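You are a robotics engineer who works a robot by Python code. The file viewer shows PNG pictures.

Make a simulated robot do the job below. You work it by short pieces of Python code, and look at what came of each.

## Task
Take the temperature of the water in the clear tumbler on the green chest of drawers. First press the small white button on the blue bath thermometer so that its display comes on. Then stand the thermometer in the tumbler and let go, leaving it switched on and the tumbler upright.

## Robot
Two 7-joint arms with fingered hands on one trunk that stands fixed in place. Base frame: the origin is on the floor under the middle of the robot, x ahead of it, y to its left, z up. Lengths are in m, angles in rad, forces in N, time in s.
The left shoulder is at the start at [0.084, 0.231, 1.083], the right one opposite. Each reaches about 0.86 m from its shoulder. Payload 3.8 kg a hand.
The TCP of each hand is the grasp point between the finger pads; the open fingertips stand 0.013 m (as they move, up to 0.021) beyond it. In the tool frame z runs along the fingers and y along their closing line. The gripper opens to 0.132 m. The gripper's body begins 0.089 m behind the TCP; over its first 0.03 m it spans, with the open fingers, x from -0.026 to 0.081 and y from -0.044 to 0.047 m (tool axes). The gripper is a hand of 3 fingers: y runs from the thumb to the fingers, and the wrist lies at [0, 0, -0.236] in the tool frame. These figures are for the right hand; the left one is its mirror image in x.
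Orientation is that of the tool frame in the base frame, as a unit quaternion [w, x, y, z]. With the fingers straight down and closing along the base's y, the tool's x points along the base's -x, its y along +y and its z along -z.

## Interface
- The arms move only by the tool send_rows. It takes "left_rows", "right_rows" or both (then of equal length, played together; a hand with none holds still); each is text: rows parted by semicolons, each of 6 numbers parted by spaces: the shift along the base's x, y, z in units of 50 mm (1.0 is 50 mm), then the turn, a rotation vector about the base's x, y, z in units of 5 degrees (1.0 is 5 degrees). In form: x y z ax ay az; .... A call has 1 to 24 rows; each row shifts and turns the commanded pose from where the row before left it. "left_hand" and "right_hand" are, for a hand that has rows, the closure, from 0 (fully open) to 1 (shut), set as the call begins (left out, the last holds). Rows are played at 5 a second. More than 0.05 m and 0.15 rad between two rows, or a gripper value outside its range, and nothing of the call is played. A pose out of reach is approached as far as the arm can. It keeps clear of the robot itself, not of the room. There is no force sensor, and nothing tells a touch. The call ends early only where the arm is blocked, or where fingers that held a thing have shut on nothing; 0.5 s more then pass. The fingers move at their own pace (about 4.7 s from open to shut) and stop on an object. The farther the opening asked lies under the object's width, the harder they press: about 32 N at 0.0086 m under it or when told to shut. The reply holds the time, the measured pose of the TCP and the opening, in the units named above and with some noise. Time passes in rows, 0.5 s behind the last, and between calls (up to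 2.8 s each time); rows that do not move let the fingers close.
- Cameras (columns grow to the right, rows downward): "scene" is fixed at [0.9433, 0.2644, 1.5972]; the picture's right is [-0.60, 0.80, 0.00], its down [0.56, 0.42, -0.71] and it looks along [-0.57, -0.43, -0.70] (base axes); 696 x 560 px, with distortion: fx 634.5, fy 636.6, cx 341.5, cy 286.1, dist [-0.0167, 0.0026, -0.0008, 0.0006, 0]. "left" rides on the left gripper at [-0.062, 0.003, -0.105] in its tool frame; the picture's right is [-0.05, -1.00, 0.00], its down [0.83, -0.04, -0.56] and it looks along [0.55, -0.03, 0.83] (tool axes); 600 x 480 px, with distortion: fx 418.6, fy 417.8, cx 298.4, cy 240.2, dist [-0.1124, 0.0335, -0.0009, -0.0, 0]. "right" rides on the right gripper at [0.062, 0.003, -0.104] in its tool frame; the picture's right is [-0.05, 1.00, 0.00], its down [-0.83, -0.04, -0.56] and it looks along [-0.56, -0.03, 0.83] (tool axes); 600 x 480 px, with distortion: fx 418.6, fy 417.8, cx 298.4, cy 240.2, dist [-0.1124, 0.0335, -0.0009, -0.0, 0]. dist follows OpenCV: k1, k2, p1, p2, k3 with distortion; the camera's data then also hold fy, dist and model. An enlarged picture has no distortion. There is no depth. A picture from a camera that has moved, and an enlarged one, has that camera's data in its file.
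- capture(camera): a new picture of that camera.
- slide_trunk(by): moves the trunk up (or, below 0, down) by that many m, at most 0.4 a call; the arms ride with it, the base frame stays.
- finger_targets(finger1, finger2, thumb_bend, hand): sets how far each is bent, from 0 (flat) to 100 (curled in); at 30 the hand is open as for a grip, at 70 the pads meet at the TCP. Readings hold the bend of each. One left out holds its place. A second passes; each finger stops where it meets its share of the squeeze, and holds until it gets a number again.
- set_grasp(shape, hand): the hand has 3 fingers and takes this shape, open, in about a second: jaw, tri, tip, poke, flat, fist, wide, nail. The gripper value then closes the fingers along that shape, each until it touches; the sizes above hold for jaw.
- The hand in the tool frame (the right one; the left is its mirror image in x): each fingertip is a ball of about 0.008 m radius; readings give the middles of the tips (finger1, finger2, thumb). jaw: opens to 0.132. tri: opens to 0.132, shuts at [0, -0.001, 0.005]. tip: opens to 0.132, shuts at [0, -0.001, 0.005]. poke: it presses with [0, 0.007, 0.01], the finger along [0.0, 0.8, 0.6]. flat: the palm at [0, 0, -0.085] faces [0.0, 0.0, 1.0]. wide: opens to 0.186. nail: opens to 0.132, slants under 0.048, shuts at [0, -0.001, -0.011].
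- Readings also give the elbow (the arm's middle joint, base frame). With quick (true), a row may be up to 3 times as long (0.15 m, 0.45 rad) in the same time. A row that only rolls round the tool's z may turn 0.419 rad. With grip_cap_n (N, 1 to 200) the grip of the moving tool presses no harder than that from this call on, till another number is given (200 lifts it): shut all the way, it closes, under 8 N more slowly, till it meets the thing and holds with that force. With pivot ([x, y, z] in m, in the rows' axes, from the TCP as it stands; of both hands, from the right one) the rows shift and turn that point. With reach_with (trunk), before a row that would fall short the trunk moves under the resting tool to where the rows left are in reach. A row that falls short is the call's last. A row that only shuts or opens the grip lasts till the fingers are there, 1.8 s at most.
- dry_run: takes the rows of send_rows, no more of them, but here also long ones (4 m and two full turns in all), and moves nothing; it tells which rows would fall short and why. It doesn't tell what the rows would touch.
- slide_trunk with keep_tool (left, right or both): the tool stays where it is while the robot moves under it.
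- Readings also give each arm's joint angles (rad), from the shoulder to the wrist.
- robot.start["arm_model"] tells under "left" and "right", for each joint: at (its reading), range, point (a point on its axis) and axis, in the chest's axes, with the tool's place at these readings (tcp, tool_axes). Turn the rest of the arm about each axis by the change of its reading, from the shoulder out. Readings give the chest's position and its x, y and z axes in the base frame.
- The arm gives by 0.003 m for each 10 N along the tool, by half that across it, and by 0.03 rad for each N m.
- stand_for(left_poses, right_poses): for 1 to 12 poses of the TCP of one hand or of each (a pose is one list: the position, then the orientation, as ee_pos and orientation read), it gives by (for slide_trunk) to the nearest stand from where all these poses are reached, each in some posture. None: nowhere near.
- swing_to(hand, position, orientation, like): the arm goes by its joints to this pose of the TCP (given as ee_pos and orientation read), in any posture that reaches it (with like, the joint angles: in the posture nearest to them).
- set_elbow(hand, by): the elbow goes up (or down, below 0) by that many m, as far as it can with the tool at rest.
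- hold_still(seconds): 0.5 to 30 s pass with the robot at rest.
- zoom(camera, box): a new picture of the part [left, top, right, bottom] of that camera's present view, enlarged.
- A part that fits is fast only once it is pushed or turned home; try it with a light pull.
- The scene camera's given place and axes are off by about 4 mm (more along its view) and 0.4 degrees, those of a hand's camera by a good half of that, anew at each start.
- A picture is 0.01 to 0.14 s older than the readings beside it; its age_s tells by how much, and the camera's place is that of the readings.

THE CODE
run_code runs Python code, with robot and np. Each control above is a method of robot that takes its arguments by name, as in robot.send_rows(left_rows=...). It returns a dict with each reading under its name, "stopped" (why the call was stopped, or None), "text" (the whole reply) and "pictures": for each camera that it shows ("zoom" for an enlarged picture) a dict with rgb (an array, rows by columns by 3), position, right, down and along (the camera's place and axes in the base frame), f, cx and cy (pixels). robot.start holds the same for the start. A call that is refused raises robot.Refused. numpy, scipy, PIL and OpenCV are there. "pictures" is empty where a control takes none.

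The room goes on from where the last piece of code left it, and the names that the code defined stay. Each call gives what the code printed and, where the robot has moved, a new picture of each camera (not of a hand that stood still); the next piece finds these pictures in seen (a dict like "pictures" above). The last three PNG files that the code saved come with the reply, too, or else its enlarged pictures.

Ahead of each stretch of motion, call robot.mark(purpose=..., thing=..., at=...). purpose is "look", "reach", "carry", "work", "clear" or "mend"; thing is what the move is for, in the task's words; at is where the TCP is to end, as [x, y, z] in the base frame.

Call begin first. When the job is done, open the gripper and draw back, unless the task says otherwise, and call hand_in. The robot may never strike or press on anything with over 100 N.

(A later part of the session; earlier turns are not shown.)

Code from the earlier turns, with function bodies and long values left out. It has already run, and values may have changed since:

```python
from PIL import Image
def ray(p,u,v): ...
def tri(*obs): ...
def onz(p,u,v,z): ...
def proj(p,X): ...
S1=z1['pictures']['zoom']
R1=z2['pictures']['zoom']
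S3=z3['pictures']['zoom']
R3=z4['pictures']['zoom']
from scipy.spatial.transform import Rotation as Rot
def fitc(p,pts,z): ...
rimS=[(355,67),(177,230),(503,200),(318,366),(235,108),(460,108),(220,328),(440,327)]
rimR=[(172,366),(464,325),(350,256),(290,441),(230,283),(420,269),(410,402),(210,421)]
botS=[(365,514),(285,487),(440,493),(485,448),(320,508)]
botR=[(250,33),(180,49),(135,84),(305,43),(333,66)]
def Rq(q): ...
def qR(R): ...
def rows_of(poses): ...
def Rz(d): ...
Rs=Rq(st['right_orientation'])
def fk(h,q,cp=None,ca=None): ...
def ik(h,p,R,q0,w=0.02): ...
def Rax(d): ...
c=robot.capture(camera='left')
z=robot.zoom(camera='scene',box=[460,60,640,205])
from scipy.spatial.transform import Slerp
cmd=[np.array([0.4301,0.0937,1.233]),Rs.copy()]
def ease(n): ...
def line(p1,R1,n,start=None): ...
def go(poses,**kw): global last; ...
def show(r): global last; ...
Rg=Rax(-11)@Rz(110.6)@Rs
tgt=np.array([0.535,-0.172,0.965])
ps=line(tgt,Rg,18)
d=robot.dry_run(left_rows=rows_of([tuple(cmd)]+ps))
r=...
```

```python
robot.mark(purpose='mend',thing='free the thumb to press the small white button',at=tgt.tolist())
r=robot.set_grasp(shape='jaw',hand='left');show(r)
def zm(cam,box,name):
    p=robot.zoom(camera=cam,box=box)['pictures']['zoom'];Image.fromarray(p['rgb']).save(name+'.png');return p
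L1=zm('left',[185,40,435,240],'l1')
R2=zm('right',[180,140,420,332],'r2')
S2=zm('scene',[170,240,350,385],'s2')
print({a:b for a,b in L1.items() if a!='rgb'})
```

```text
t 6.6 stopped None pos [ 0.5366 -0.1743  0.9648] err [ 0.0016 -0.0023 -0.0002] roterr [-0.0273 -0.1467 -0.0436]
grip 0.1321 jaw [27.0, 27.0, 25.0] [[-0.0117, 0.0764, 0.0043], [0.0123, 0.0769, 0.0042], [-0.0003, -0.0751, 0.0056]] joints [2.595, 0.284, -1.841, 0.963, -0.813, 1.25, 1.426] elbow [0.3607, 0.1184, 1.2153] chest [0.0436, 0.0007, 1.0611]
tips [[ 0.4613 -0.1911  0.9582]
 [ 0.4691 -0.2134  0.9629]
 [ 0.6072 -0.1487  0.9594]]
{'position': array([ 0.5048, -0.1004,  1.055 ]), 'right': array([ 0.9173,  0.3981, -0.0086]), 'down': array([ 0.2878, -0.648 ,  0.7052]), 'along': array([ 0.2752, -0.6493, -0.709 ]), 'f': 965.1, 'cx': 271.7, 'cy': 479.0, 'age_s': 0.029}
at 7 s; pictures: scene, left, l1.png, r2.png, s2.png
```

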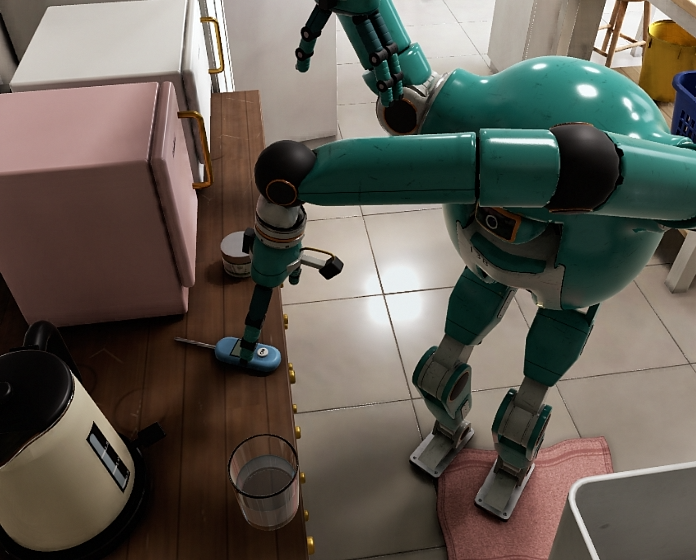

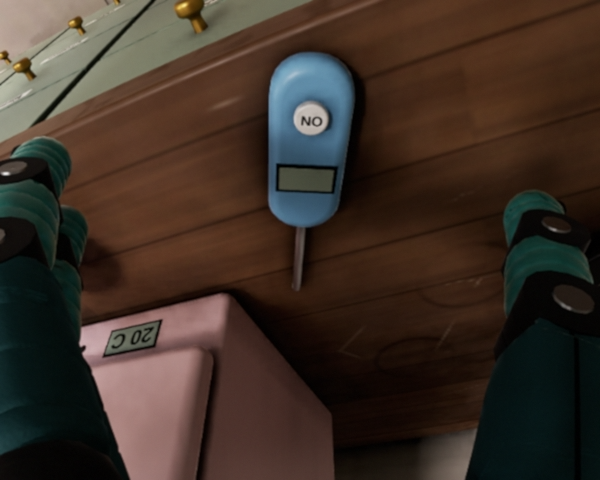

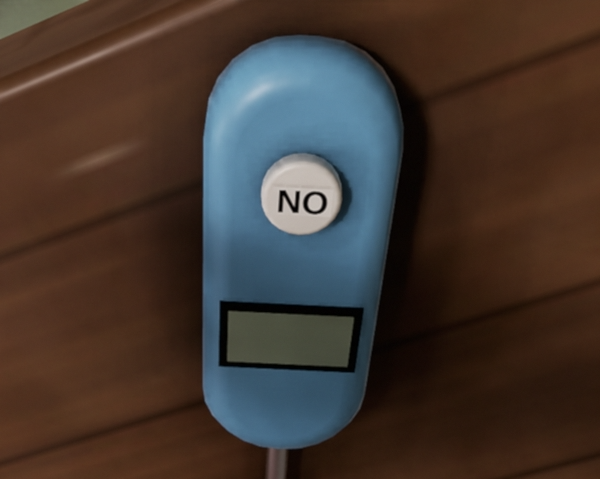

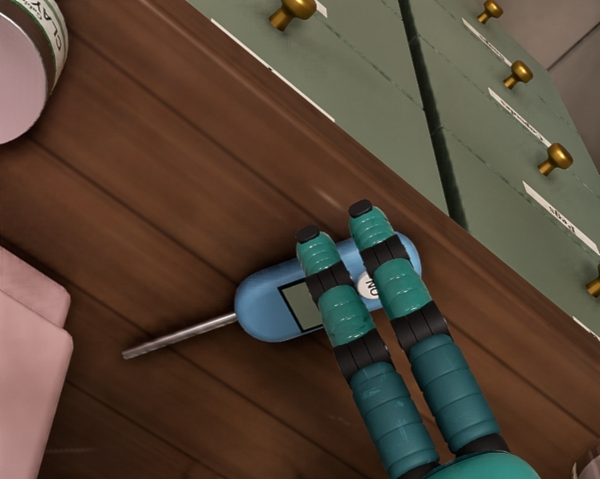

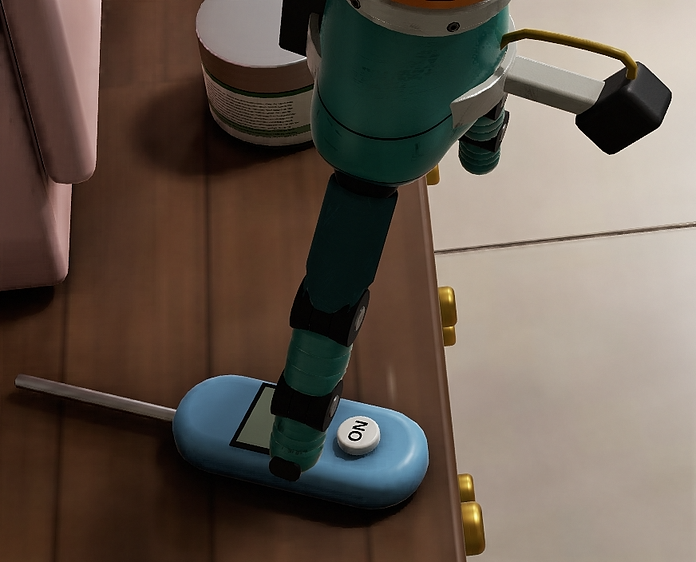

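```python
P=np.array(last['left_ee_pos']);R=Rq(last['left_orientation']);T=P+np.array(last['left_fingertips'])@R.T
L0=seen['left']
from PIL import ImageDraw
def circ(p,Ts,name,rad=0.008,sc=2):
    im=Image.fromarray(p['rgb']).resize((p['rgb'].shape[1]*sc,p['rgb'].shape[0]*sc),Image.LANCZOS);d=ImageDraw.Draw(im)
    for X,(u,v) in zip(Ts,proj(p,Ts)):
        rr=rad*p['f']/((X-p['position'])@p['along'])*sc;u=(u+.5)*sc;v=(v+.5)*sc
        d.ellipse([u-rr,v-rr,u+rr,v+rr],outline='red')
    im.save(name+'.png')
print(proj(R2,T),proj(S2,T),proj(L0,T))
circ(R2,T,'a');circ(S2,T,'b');circ(L0,T,'c')
feat=[('btn',(523,279),(469,234),(301.5,201)),('d1',(391,210),(304,236),(219,366)),('d2',(451,223),(359,216),(220,300)),('d3',(406,312),(401,296),(364,307)),('d4',(344,298),(347,316),(354,373))]
for n,s_,r_,l_ in feat:
    print(n,'SL',tri((S1,*s_),(L1,*l_)),'RL',tri((R1,*r_),(L1,*l_)))
print('tip',tri((S1,51,208),(L0,296,289)),tri((R1,39,353),(L0,296,289)))
```

```text
[[370.083  220.3289]
 [314.9825 245.7415]
 [464.0283 479.113 ]] [[463.5695 153.4283]
 [404.2065 131.2407]
 [277.7391 447.6657]] [[ 38.3165 164.0308]
 [ 57.5089 233.6622]
 [538.0215 218.9907]]
btn SL (array([ 0.5448, -0.1803,  0.8867]), [0.0029043572071547653, 0.00290435720715475]) RL (array([ 0.547 , -0.1859,  0.8831]), [0.0008005709585828317, 0.0008005709585827455])
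d1 SL (array([ 0.5461, -0.2269,  0.8835]), [0.00198535812286504, 0.001985358122865096]) RL (array([ 0.5483, -0.2341,  0.8784]), [0.0009712453703240343, 0.00097124537032405])
d2 SL (array([ 0.5398, -0.2104,  0.8836]), [0.0020056225305866535, 0.002005622530586799]) RL (array([ 0.5421, -0.2175,  0.878 ]), [0.0011601111387332774, 0.0011601111387332438])
d3 SL (array([ 0.569 , -0.2007,  0.8812]), [0.0024127955576206724, 0.0024127955576205375]) RL (array([ 0.5718, -0.2062,  0.8783]), [0.001253961060788454, 0.0012539610607884796])
d4 SL (array([ 0.5753, -0.2176,  0.8812]), [0.002449008277499878, 0.0024490082774998464]) RL (array([ 0.5778, -0.2229,  0.8793]), [0.001250974722955337, 0.0012509747229555177])
tip (array([ 0.5949, -0.3139,  0.8689]), [0.001737072868426535, 0.001737072868426418]) (array([ 0.598 , -0.3217,  0.8657]), [0.0014499570598408822, 0.0014499570598408304])
at 7 s; pictures: a.png, b.png, c.png
```

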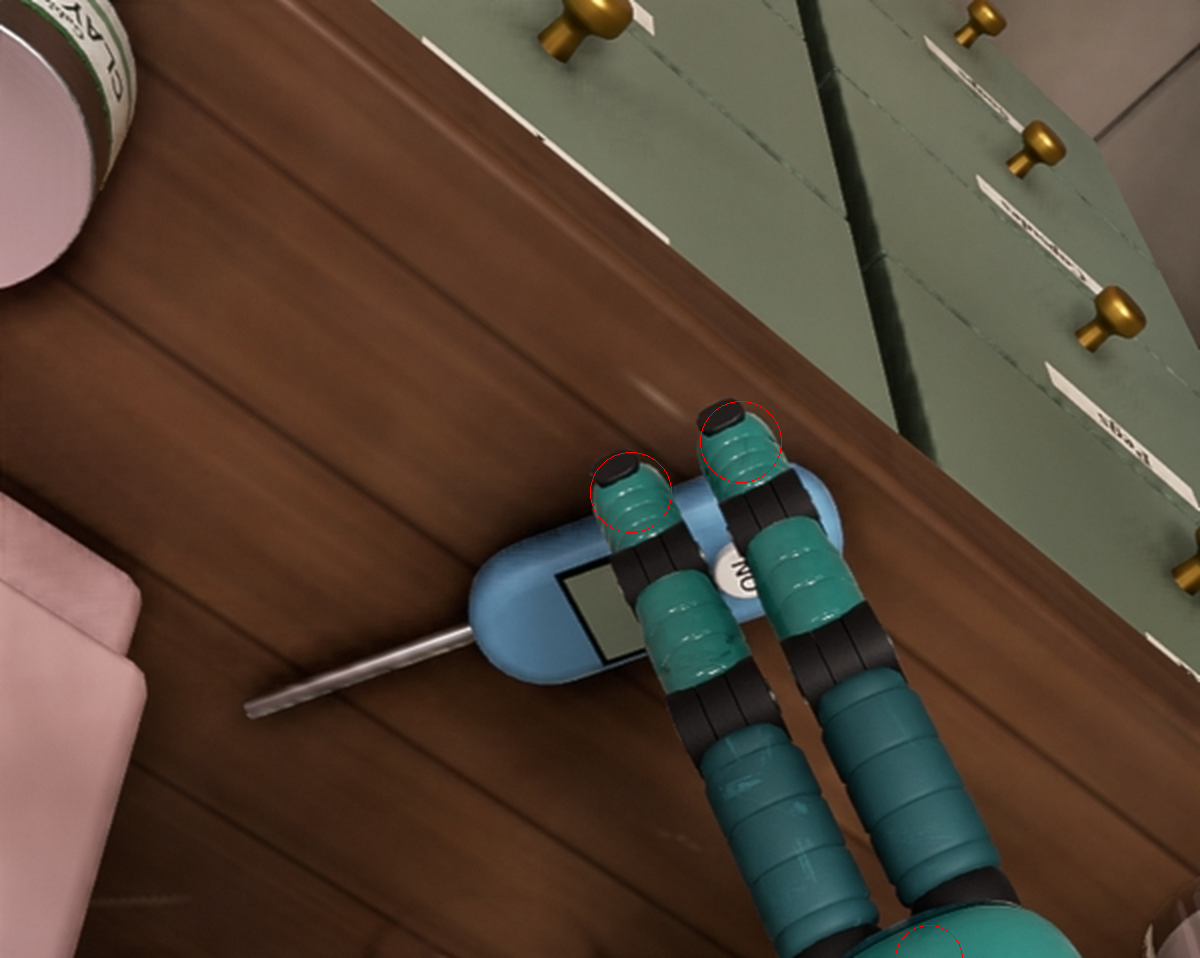

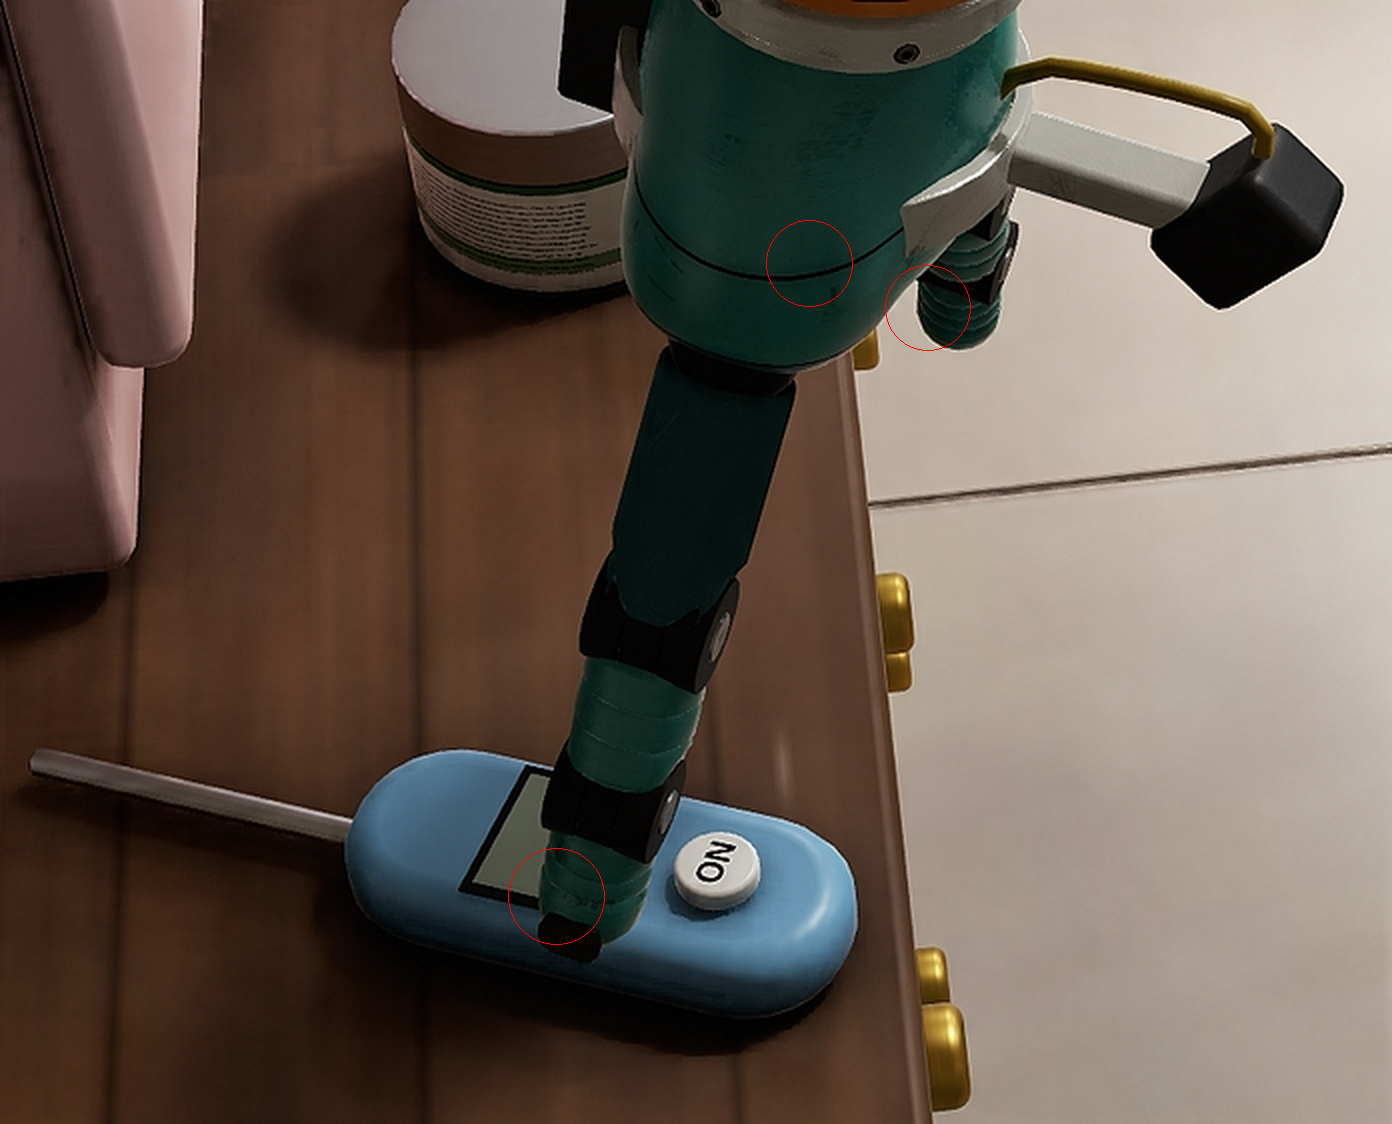

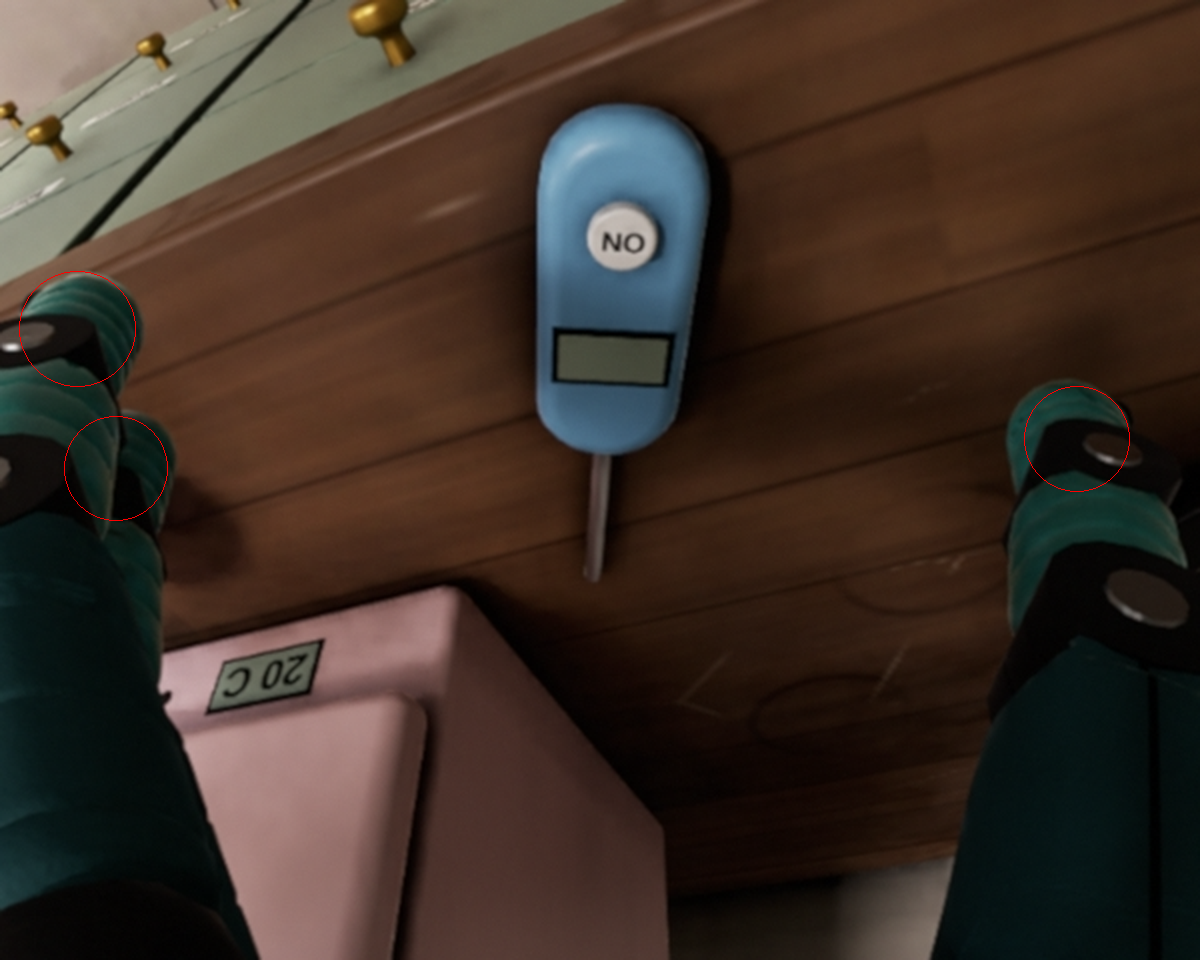

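```python
def fixS(p):
    p=dict(p);p['cx']=p['cx']+0.0070*p['f'];p['cy']=p['cy']+0.0*p['f'];return p
def fixR(p):
    p=dict(p);p['cx']=p['cx']-0.0012*p['f'];return p
def fixL(p):
    p=dict(p);p['cx']=p['cx']-0.005*p['f'];p['cy']=p['cy']-0.003*p['f'];return p
F={}
for n,s_,r_,l_ in feat:
    F[n],e=tri((fixS(S1),*s_),(fixL(L1),*l_),(fixR(R1),*r_));print(n,F[n],np.round(e,4),tri((fixS(S1),*s_),(fixR(R1),*r_)))
F['tip'],e=tri((fixS(S1),51,208),(fixL(L0),296,289),(fixR(R1),39,353));print(F['tip'],e)
a=F['tip']-F['btn'];a[2]=0;a/=np.linalg.norm(a);b=np.cross([0,0,1],a);print(a,np.degrees(np.arctan2(a[1],a[0])))
for n,uv in [('head',(306,35)),('foot',(279,449)),('l',(203,140)),('r',(404,140)),('l',(202,380)),('r',(368,380))]:
    for zz in [0.865,0.868,0.871]:
        X=onz(fixL(L1),*uv,zz)-F['btn'];print(n,zz,round(X@a,4),round(X@b,4),end=' | ')
    print()
for n,p,uv in [('head',fixS(S1),(620,315)),('foot',fixS(S1),(266,265)),('head',fixR(R1),(551,190)),('foot',fixR(R1),(231,280))]:
    X=onz(p,*uv,0.868)-F['btn'];print(n,X@a,X@b)
print('tip',(F['tip']-F['btn'])@a)
for z in [0.95,0.952,0.954,0.956]:
    print(z,fitc(fixS(S3),rimS,z)[0],fitc(fixR(R3),rimR,z)[0])
for z in [0.856,0.86,0.864]:
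    print('b',z,fitc(fixS(S3),botS,z)[0],fitc(fixR(R3),botR,z)[0])
```

```text
btn [ 0.5473 -0.1851  0.8833] [0.0009 0.0002 0.0007] (array([ 0.5472, -0.1851,  0.8832]), [0.00081801334383378, 0.0008180133438338609])
d1 [ 0.5486 -0.2334  0.879 ] [0.0005 0.0002 0.0006] (array([ 0.5485, -0.2335,  0.8791]), [0.0005795269050868209, 0.0005795269050868894])
d2 [ 0.5422 -0.2167  0.8789] [0.0006 0.0005 0.0009] (array([ 0.5421, -0.2169,  0.8792]), [0.0006849879565958202, 0.0006849879565958905])
d3 [ 0.5722 -0.2055  0.8786] [0.0008 0.0003 0.001 ] (array([ 0.5723, -0.2055,  0.8788]), [0.0008546734236148204, 0.0008546734236147406])
d4 [ 0.5787 -0.2223  0.8789] [0.0008 0.0005 0.0009] (array([ 0.579 , -0.2221,  0.879 ]), [0.000795016965464284, 0.0007950169654642135])
[ 0.5986 -0.3206  0.8661] [0.0009749095737838536, 0.00024102620575320037, 0.0010984376417146851]
[ 0.3541 -0.9352  0.    ] -69.25974460360315
head 0.865 -0.0244 -0.0006 | head 0.868 -0.0256 -0.0007 | head 0.871 -0.0267 -0.0009 | 
foot 0.865 0.0841 0.0004 | foot 0.868 0.0812 0.0002 | foot 0.871 0.0784 0.0001 | 
l 0.865 -0.0024 -0.0202 | l 0.868 -0.0039 -0.02 | l 0.871 -0.0053 -0.0199 | 
r 0.865 -0.0046 0.0212 | r 0.868 -0.006 0.0207 | r 0.871 -0.0074 0.0202 | 
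l 0.865 0.0612 -0.0204 | l 0.868 0.0588 -0.0202 | l 0.871 0.0563 -0.0201 | 
r 0.865 0.059 0.0215 | r 0.868 0.0565 0.021 | r 0.871 0.0541 0.0205 | 
head -0.025281956659178522 -0.0067448709519862295
foot 0.07551910449835035 0.00400926856612281
head -0.024261771198328907 0.005611850295479368
foot 0.07703712552805465 -0.0023897321014627183
tip 0.14487477447264263
0.95 [ 0.7062 -0.0309  0.0401] [ 0.7107 -0.0306  0.0402]
0.952 [ 0.7069 -0.03    0.04  ] [ 0.7081 -0.0316  0.0399]
0.954 [ 0.7077 -0.0291  0.0399] [ 0.7054 -0.0326  0.0397]
0.956 [ 0.7084 -0.0282  0.0398] [ 0.7028 -0.0336  0.0395]
b 0.856 [ 0.7052 -0.0307  0.0345] [ 0.7144 -0.0282  0.0355]
b 0.86 [ 0.7065 -0.0291  0.0344] [ 0.7102 -0.0299  0.0352]
b 0.864 [ 0.7078 -0.0275  0.0342] [ 0.706  -0.0315  0.0349]
at 7 s; pictures: none, as the robot has not moved
```

```python
btn=F['btn']
thumb=np.array([0,-0.041,0.012])
off=np.array(last['left_ee_pos'])-cmd[0]
tgt=btn+[0,0,0.008+0.012]-Rg@thumb
ps=line(tgt-off,Rg,12)
d=robot.dry_run(left_rows=rows_of([tuple(cmd)]+ps));print(d['text'])
if 'every row' in d['text']:
    robot.mark(purpose='reach',thing='small white button on the blue bath thermometer',at=tgt.tolist())
    r=go(ps,left_hand=0.5)
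    def tips(): return np.array(last['left_ee_pos'])+np.array(last['left_fingertips'])@Rq(last['left_orientation']).T
    circ(fixS(zm('scene',[200,290,320,386],'b')),tips(),'b',sc=1)
    circ(fixR(zm('right',[250,190,380,294],'a')),tips(),'a',sc=1)
```

```text
every row is in reach
left fingertips at the last pose, as now bent (base frame): [[0.43, -0.213, 0.908], [0.438, -0.235, 0.913], [0.576, -0.17, 0.91]]
t 9.4 stopped None pos [ 0.5057 -0.1939  0.9142] err [-0.0008  0.0012 -0.001 ] roterr [-0.0923 -0.2404 -0.0373]
grip 0.0661 jaw [50.0, 50.0, 50.0] [[-0.0114, 0.0414, 0.0049], [0.0117, 0.0409, 0.0051], [-0.0002, -0.0425, 0.0038]] joints [2.576, 0.25, -1.869, 1.105, -0.852, 1.11, 1.548] elbow [0.3591, 0.1109, 1.2073] chest [0.0436, 0.0007, 1.0611]
tips [[ 0.4634 -0.1989  0.907 ]
 [ 0.4718 -0.2199  0.9113]
 [ 0.5457 -0.1795  0.9106]]
at 9 s; pictures: scene, left, b.png, a.png
```

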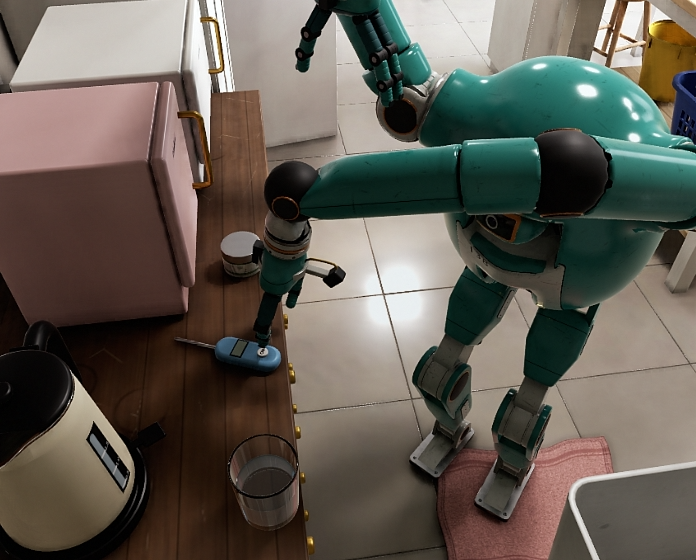

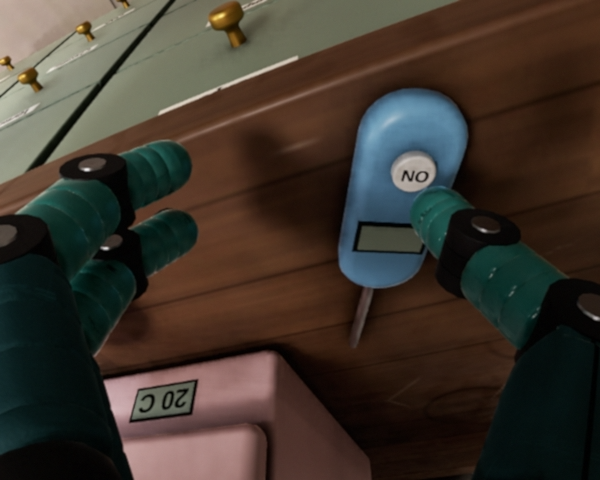

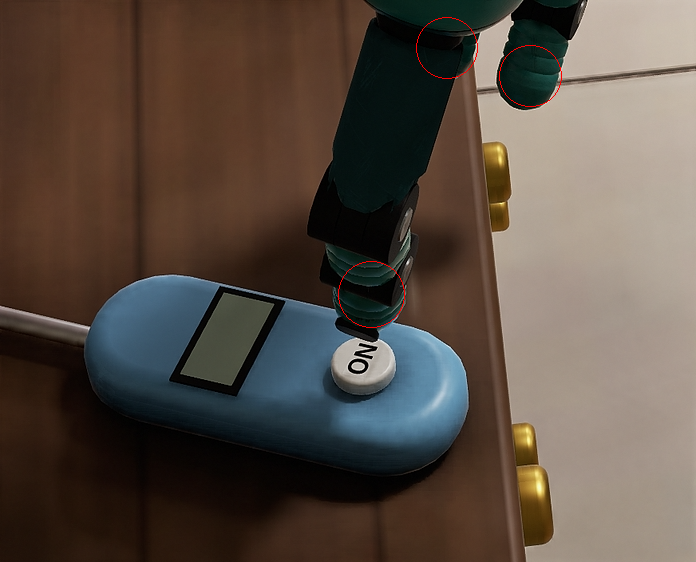

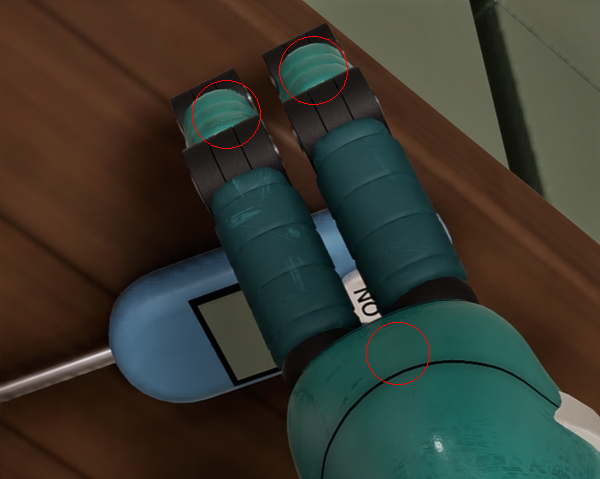

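```python
print(onz(fixL(seen['left']),413,174,0.8833))
cur=tips()[2]
want=btn-0.001*b+[0,0,0.008]
pc=cmd[0]+want-cur
ps=line(pc+[0,0,0.004],Rg,3)+[(pc+[0,0,dz],Rg) for dz in [0.001,-0.0015,-0.004]]
robot.mark(purpose='work',thing='small white button on the blue bath thermometer',at=ps[-1][0].tolist())
r=go(ps)
circ(fixS(zm('scene',[200,290,320,386],'b')),tips(),'b',sc=1)
```

```text
[ 0.5437 -0.1839  0.8833]
t 10.9 stopped None pos [ 0.5065 -0.203   0.893 ] err [-0.0007 -0.0019  0.0011] roterr [-0.1283 -0.4928 -0.0158]
grip 0.065 jaw [50.0, 50.0, 50.0] [[-0.0114, 0.0414, 0.0049], [0.0117, 0.0409, 0.0051], [-0.0002, -0.0425, 0.0038]] joints [2.545, 0.213, -1.881, 1.075, -0.871, 1.084, 1.552] elbow [0.3635, 0.101, 1.1942] chest [0.0432, 0.0008, 1.0612]
tips [[ 0.4642 -0.208   0.8857]
 [ 0.4726 -0.229   0.89  ]
 [ 0.5465 -0.1886  0.8895]]
at 11 s; pictures: scene, left, b.png
```

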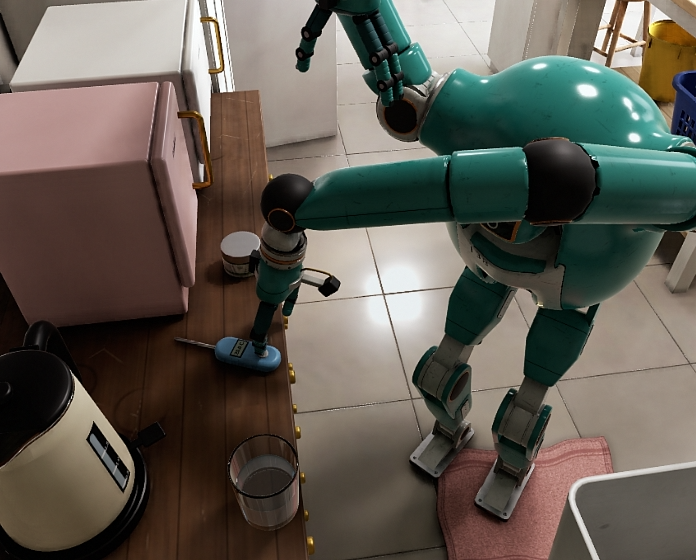

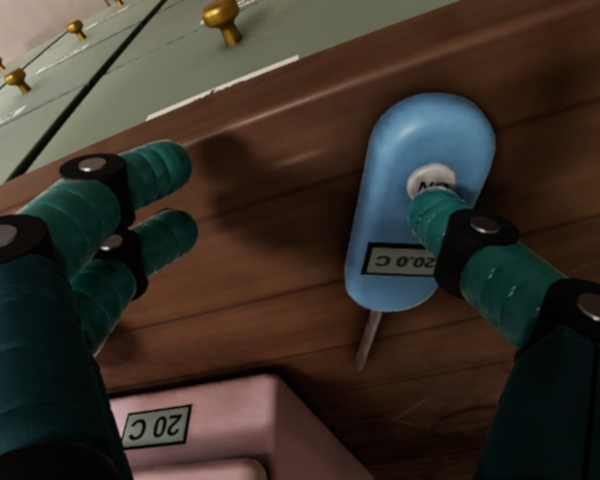

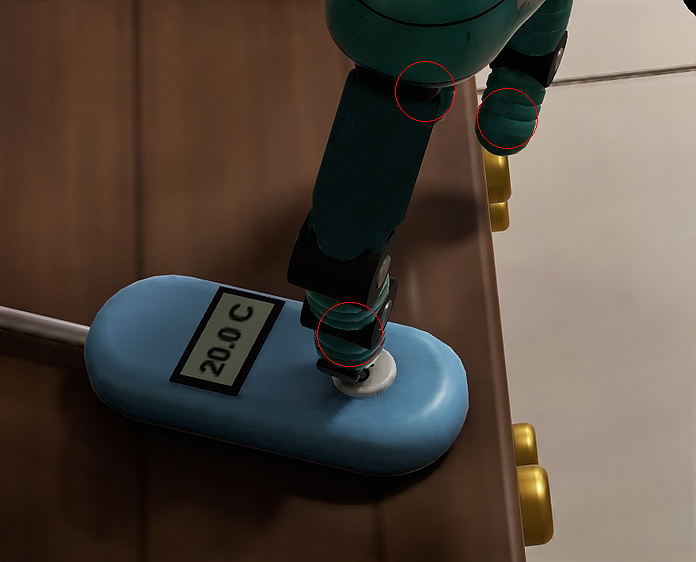

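```python
Xt,e=tri((fixL(L1),95,160),(fixR(R1),392,82),(fixS(S1),568,208));print('table',Xt,e)
ax=np.cross([0,0,1],a)
Rg2=Rax(-9)@Rz(110.74)@Rs
gp=btn+0.011*a-0.001*b;gp[2]=0.8695
pg=gp-Rg2@np.array([0,-0.0005,0.005])
p_=cmd[0].copy()
sl=Slerp([0,1],Rot.from_matrix([Rg,Rg2]))
ps=[]
for s,zz in [(0,0.898),(0.05,0.905),(0.3,0.908),(0.62,0.906),(0.88,0.899),(0.98,0.889),(1,0.880),(1,pg[2])]:
    p=p_+(pg-p_)*s;p[2]=zz;ps.append((p,sl(s).as_matrix()))
d=robot.dry_run(left_rows=rows_of([tuple(cmd)]+ps));print(d['text'],pg)
if 'every row' in d['text'] and Xt[2]<0.859:
    robot.mark(purpose='reach',thing='blue bath thermometer',at=pg.tolist())
    r=go(ps)
    circ(fixS(zm('scene',[190,290,310,386],'b')),tips(),'b',sc=1)
    circ(fixR(zm('right',[250,190,380,294],'a')),tips(),'a',sc=1)
    print((tips()-btn)@np.array([a,b,[0,0,1]]).T)
```

```text
table [ 0.5081 -0.2056  0.8612] [0.0004128742101541415, 0.0005833835258267395, 0.0005243534299566508]
every row is in reach
left fingertips at the last pose, as now bent (base frame): [[0.506, -0.2, 0.867], [0.515, -0.222, 0.871], [0.588, -0.182, 0.87]] [ 0.5495 -0.1952  0.8744]
at 11 s; pictures: scene
```

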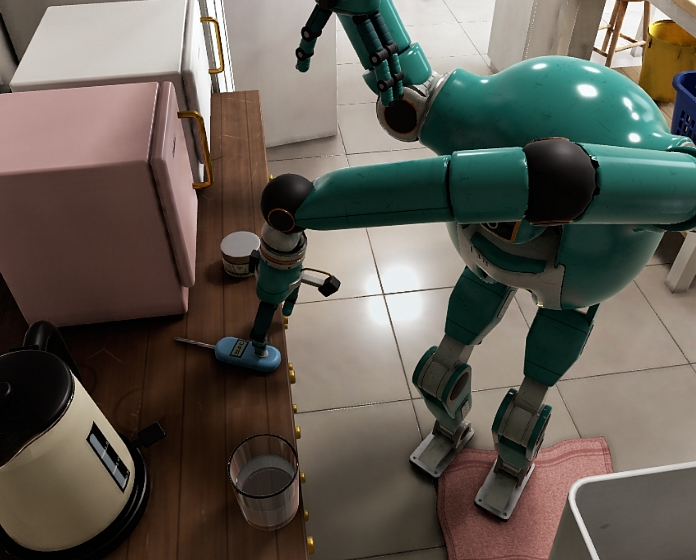

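```python
from scipy.ndimage import gaussian_filter,map_coordinates
def ortho(p,c,z,hw=0.025,n=125):
    g=np.linspace(-hw,hw,n);X,Y=np.meshgrid(g+c[0],g+c[1])
    uv=proj(p,np.stack([X.ravel(),Y.ravel(),np.full(X.size,z)],1))
    im=np.log(p['rgb'].astype(float).mean(2)+5)
    o=map_coordinates(im,[uv[:,1],uv[:,0]],order=1,mode='nearest').reshape(n,n)
    return gaussian_filter(o,1.5)-gaussian_filter(o,7)
for c_ in [(0.515,-0.24),(0.53,-0.27),(0.605,-0.19),(0.62,-0.23)]:
    for nm,pa,pb in [('SR',fixS(S1),fixR(R1)),('LR',fixL(L1),fixR(R1)),('LS',fixL(L1),fixS(S1))]:
        zs=np.arange(0.848,0.87,0.0005)
        cs=[np.corrcoef(ortho(pa,c_,z,0.02).ravel(),ortho(pb,c_,z,0.02).ravel())[0,1] for z in zs]
        print(c_,nm,round(zs[np.argmax(cs)],4),round(max(cs),2))
```

```text
(0.515, -0.24) SR 0.864 0.29
(0.515, -0.24) LR 0.848 0.82
(0.515, -0.24) LS 0.862 0.26
(0.53, -0.27) SR 0.8635 0.54
(0.53, -0.27) LR 0.854 0.86
(0.53, -0.27) LS 0.8605 0.46
(0.605, -0.19) SR 0.865 0.48
(0.605, -0.19) LR 0.856 0.24
(0.605, -0.19) LS 0.8605 0.82
(0.62, -0.23) SR 0.8635 0.71
(0.62, -0.23) LR 0.8595 0.5
(0.62, -0.23) LS 0.8605 0.82
at 11 s; pictures: none, as the robot has not moved
```

```python
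for phi in [7,8,9]:
    Rg2=Rax(-phi)@Rz(110.74)@Rs
    gp=btn+0.011*a-0.001*b;gp[2]=0.8715
    pg=gp-Rg2@np.array([0,-0.0005,0.005])
    p_=cmd[0].copy()
    sl=Slerp([0,1],Rot.from_matrix([Rg,Rg2]))
    ps=[]
    for s,zz in [(0,0.898),(0.05,0.905),(0.3,0.908),(0.62,0.906),(0.88,0.899),(0.98,0.889),(1,0.881),(1,pg[2])]:
        p=p_+(pg-p_)*s;p[2]=zz;ps.append((p,sl(s).as_matrix()))
    d=robot.dry_run(left_rows=rows_of([tuple(cmd)]+ps));print(phi,d['text'],pg)
    if 'every row' in d['text']: break
if 'every row' in d['text']:
    robot.mark(purpose='reach',thing='blue bath thermometer',at=pg.tolist())
    r=go(ps)
    circ(fixS(zm('scene',[190,290,310,386],'b')),tips(),'b',sc=1)
    circ(fixR(zm('right',[250,190,380,294],'a')),tips(),'a',sc=1)
    print((tips()-btn)@np.array([a,b,[0,0,1]]).T)
```

```text
7 every row is in reach
left fingertips at the last pose, as now bent (base frame): [[0.506, -0.2, 0.87], [0.515, -0.222, 0.873], [0.588, -0.182, 0.872]] [ 0.5496 -0.1954  0.8765]
t 12.9 stopped None pos [ 0.5474 -0.1966  0.876 ] err [-0.0022 -0.0012 -0.0005] roterr [-0.3269 -0.0309 -0.259 ]
grip 0.0662 jaw [50.0, 50.0, 50.0] [[-0.0114, 0.0414, 0.0049], [0.0117, 0.0409, 0.0051], [-0.0002, -0.0429, 0.0031]] joints [2.433, 0.077, -1.88, 0.703, -0.859, 1.272, 1.361] elbow [0.3628, 0.0697, 1.1444] chest [0.0435, 0.0008, 1.0611]
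tips [[ 0.5049 -0.2011  0.8698]
 [ 0.5134 -0.2224  0.8725]
 [ 0.5877 -0.1818  0.8728]]
[[-0.0001 -0.0453 -0.0135]
 [ 0.0228 -0.0449 -0.0108]
 [ 0.0112  0.0389 -0.0104]]
at 13 s; pictures: scene, left, b.png, a.png
```

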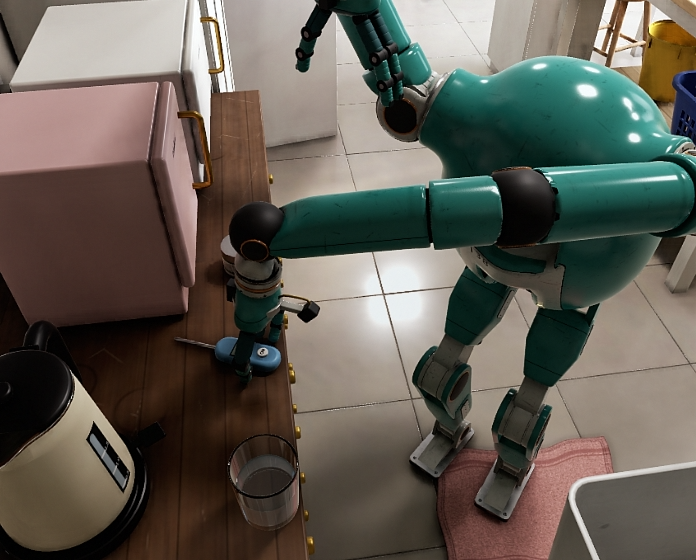

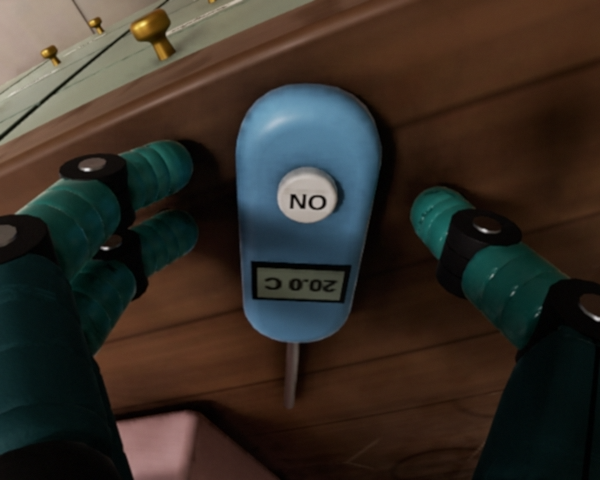

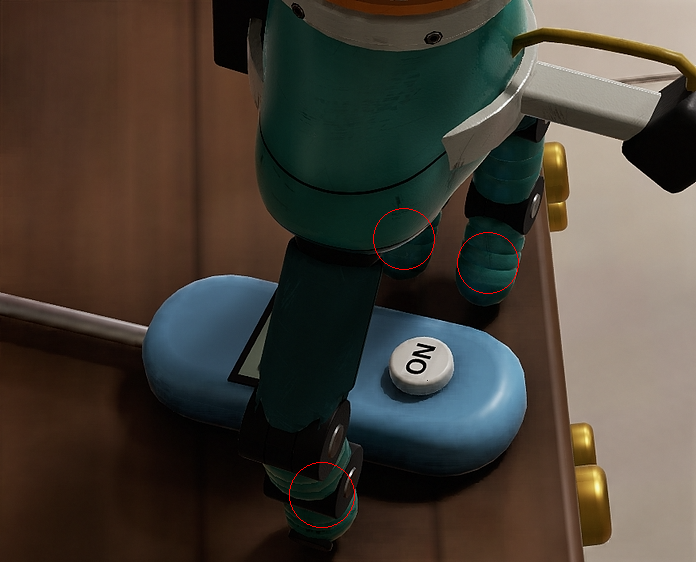

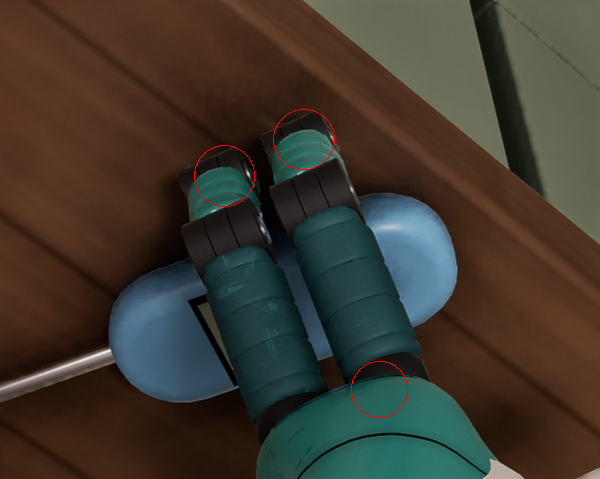

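```python
Lpre=seen['left']
robot.mark(purpose='reach',thing='blue bath thermometer',at=pg.tolist())
r=go([(cmd[0].copy(),cmd[1].copy())],left_hand=1.0,grip_cap_n=16)
print(r['text'])
circ(fixS(zm('scene',[190,290,310,386],'b')),tips(),'b',sc=1)
```

```text
t 15.1 stopped None pos [ 0.547  -0.1968  0.8757] err [-0.0026 -0.0014 -0.0008] roterr [-0.2619  0.0632 -0.263 ]
grip 0.0376 jaw [59.0, 59.0, 59.0] [[-0.0115, 0.0262, 0.0047], [0.0113, 0.0258, 0.0047], [-0.0002, -0.0258, 0.0027]] joints [2.433, 0.077, -1.88, 0.703, -0.859, 1.272, 1.361] elbow [0.3633, 0.0664, 1.1415] chest [0.0435, 0.0007, 1.0611]
tips [[ 0.5187 -0.1958  0.8697]
 [ 0.527  -0.2169  0.8725]
 [ 0.5712 -0.1879  0.8729]]
time_s: 15.1
left_ee_pos: [0.547, -0.1968, 0.8757]
left_orientation: [0.037, 0.82, -0.569, 0.051]
left_grip_width: 0.0376
left_shape: jaw
left_bend: [59.0, 59.0, 59.0]
left_fingertips: [[-0.0115, 0.0262, 0.0047], [0.0113, 0.0258, 0.0047], [-0.0002, -0.0258, 0.0027]]
left_joint angles: [2.433, 0.077, -1.88, 0.703, -0.859, 1.272, 1.361]
left_elbow: [0.3633, 0.0664, 1.1415]
right_ee_pos: [0.3045, -0.2134, 1.1985]
right_orientation: [0.0, 0.0, 1.0, 0.0]
right_grip_width: 0.1319
right_shape: jaw
right_bend: [30.0, 30.0, 30.0]
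right_fingertips: [[0.0117, 0.0736, 0.0053], [-0.0123, 0.0741, 0.0053], [-0.0003, -0.075, 0.0037]]
right_joint angles: [0.56, 2.56, 0.695, 1.714, -0.445, 1.864, 2.403]
right_elbow: [0.1047, -0.4116, 1.3235]
left joints allow a turn about the tool's z of: [4.363, -1.745]
trunk travel left (down, up): [-0.361, 0.12]
chest position: [0.0435, 0.0007, 1.0611]
chest axes: [[0.8824, 0.0, -0.4704], [0.0, 1.0, 0.0], [0.4704, 0.0, 0.8824]]
at 15 s; pictures: scene, left, b.png
```

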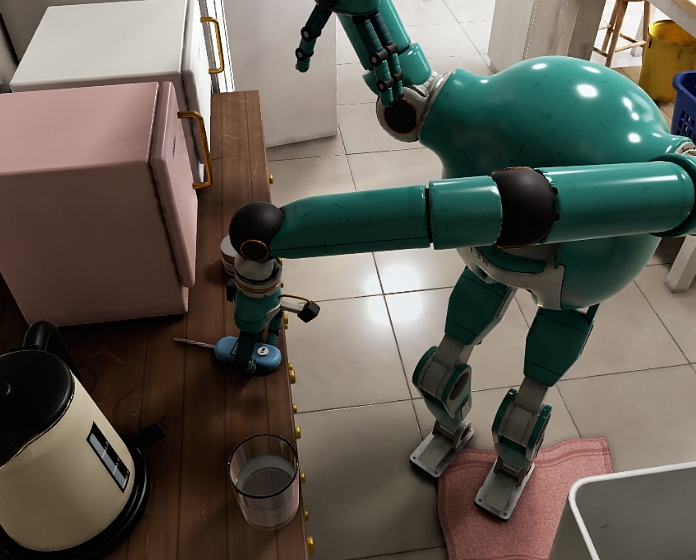

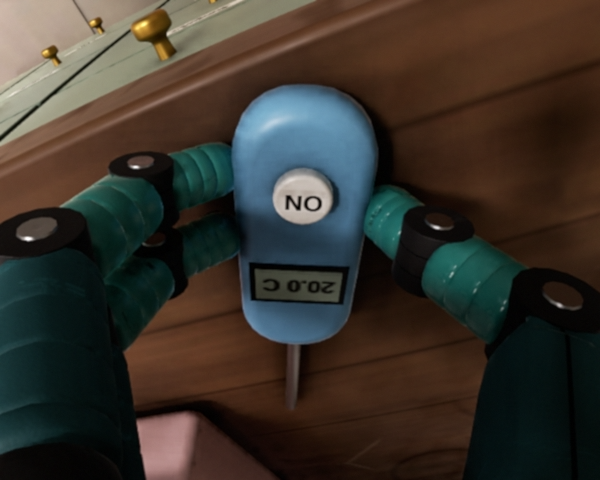

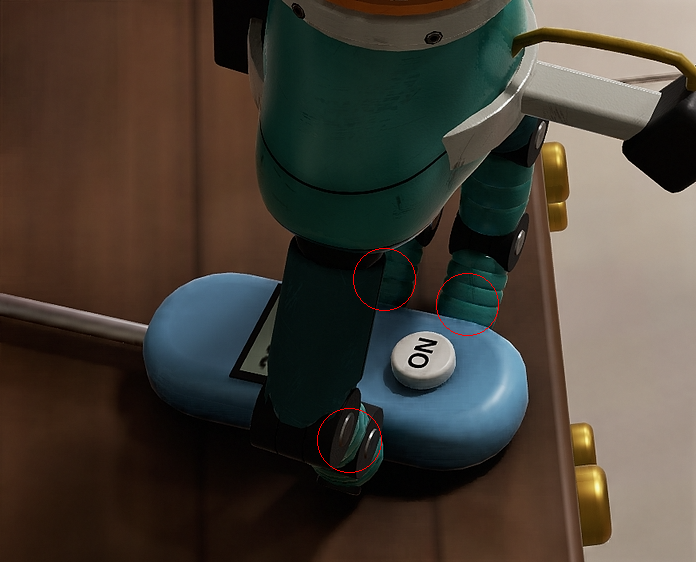

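```python
Lg=seen['left']
p_=cmd[0].copy()
ps=[(p_+np.array(d_),Rg2) for d_ in [(0,0,0.005),(0,0.001,0.015),(0,0.005,0.029),(0.003,0.012,0.045)]]
d=robot.dry_run(left_rows=rows_of([tuple(cmd)]+ps));print(d['text'])
if 'every row' in d['text']:
    robot.mark(purpose='carry',thing='blue bath thermometer',at=ps[-1][0].tolist())
    r=go(ps)
    S5=zm('scene',[155,280,305,400],'b');R5=zm('right',[220,215,380,343],'a');L5=zm('left',[190,250,410,426],'c')
```

```text
every row is in reach
left fingertips at the last pose, as now bent (base frame): [[0.523, -0.183, 0.915], [0.532, -0.205, 0.918], [0.576, -0.175, 0.918]]
t 16.4 stopped None pos [ 0.5539 -0.1835  0.9201] err [ 0.0013 -0.0001 -0.0014] roterr [-0.321  -0.0348 -0.3529]
grip 0.0373 jaw [59.0, 59.0, 59.0] [[-0.0115, 0.0262, 0.0047], [0.0113, 0.0258, 0.0047], [-0.0002, -0.0258, 0.0027]] joints [2.492, 0.133, -1.852, 0.719, -0.845, 1.339, 1.346] elbow [0.3613, 0.0813, 1.1686] chest [0.0437, 0.0006, 1.0611]
tips [[ 0.5256 -0.1825  0.914 ]
 [ 0.5338 -0.2036  0.9169]
 [ 0.5781 -0.1746  0.9174]]
at 16 s; pictures: scene, left, b.png, a.png, c.png
```

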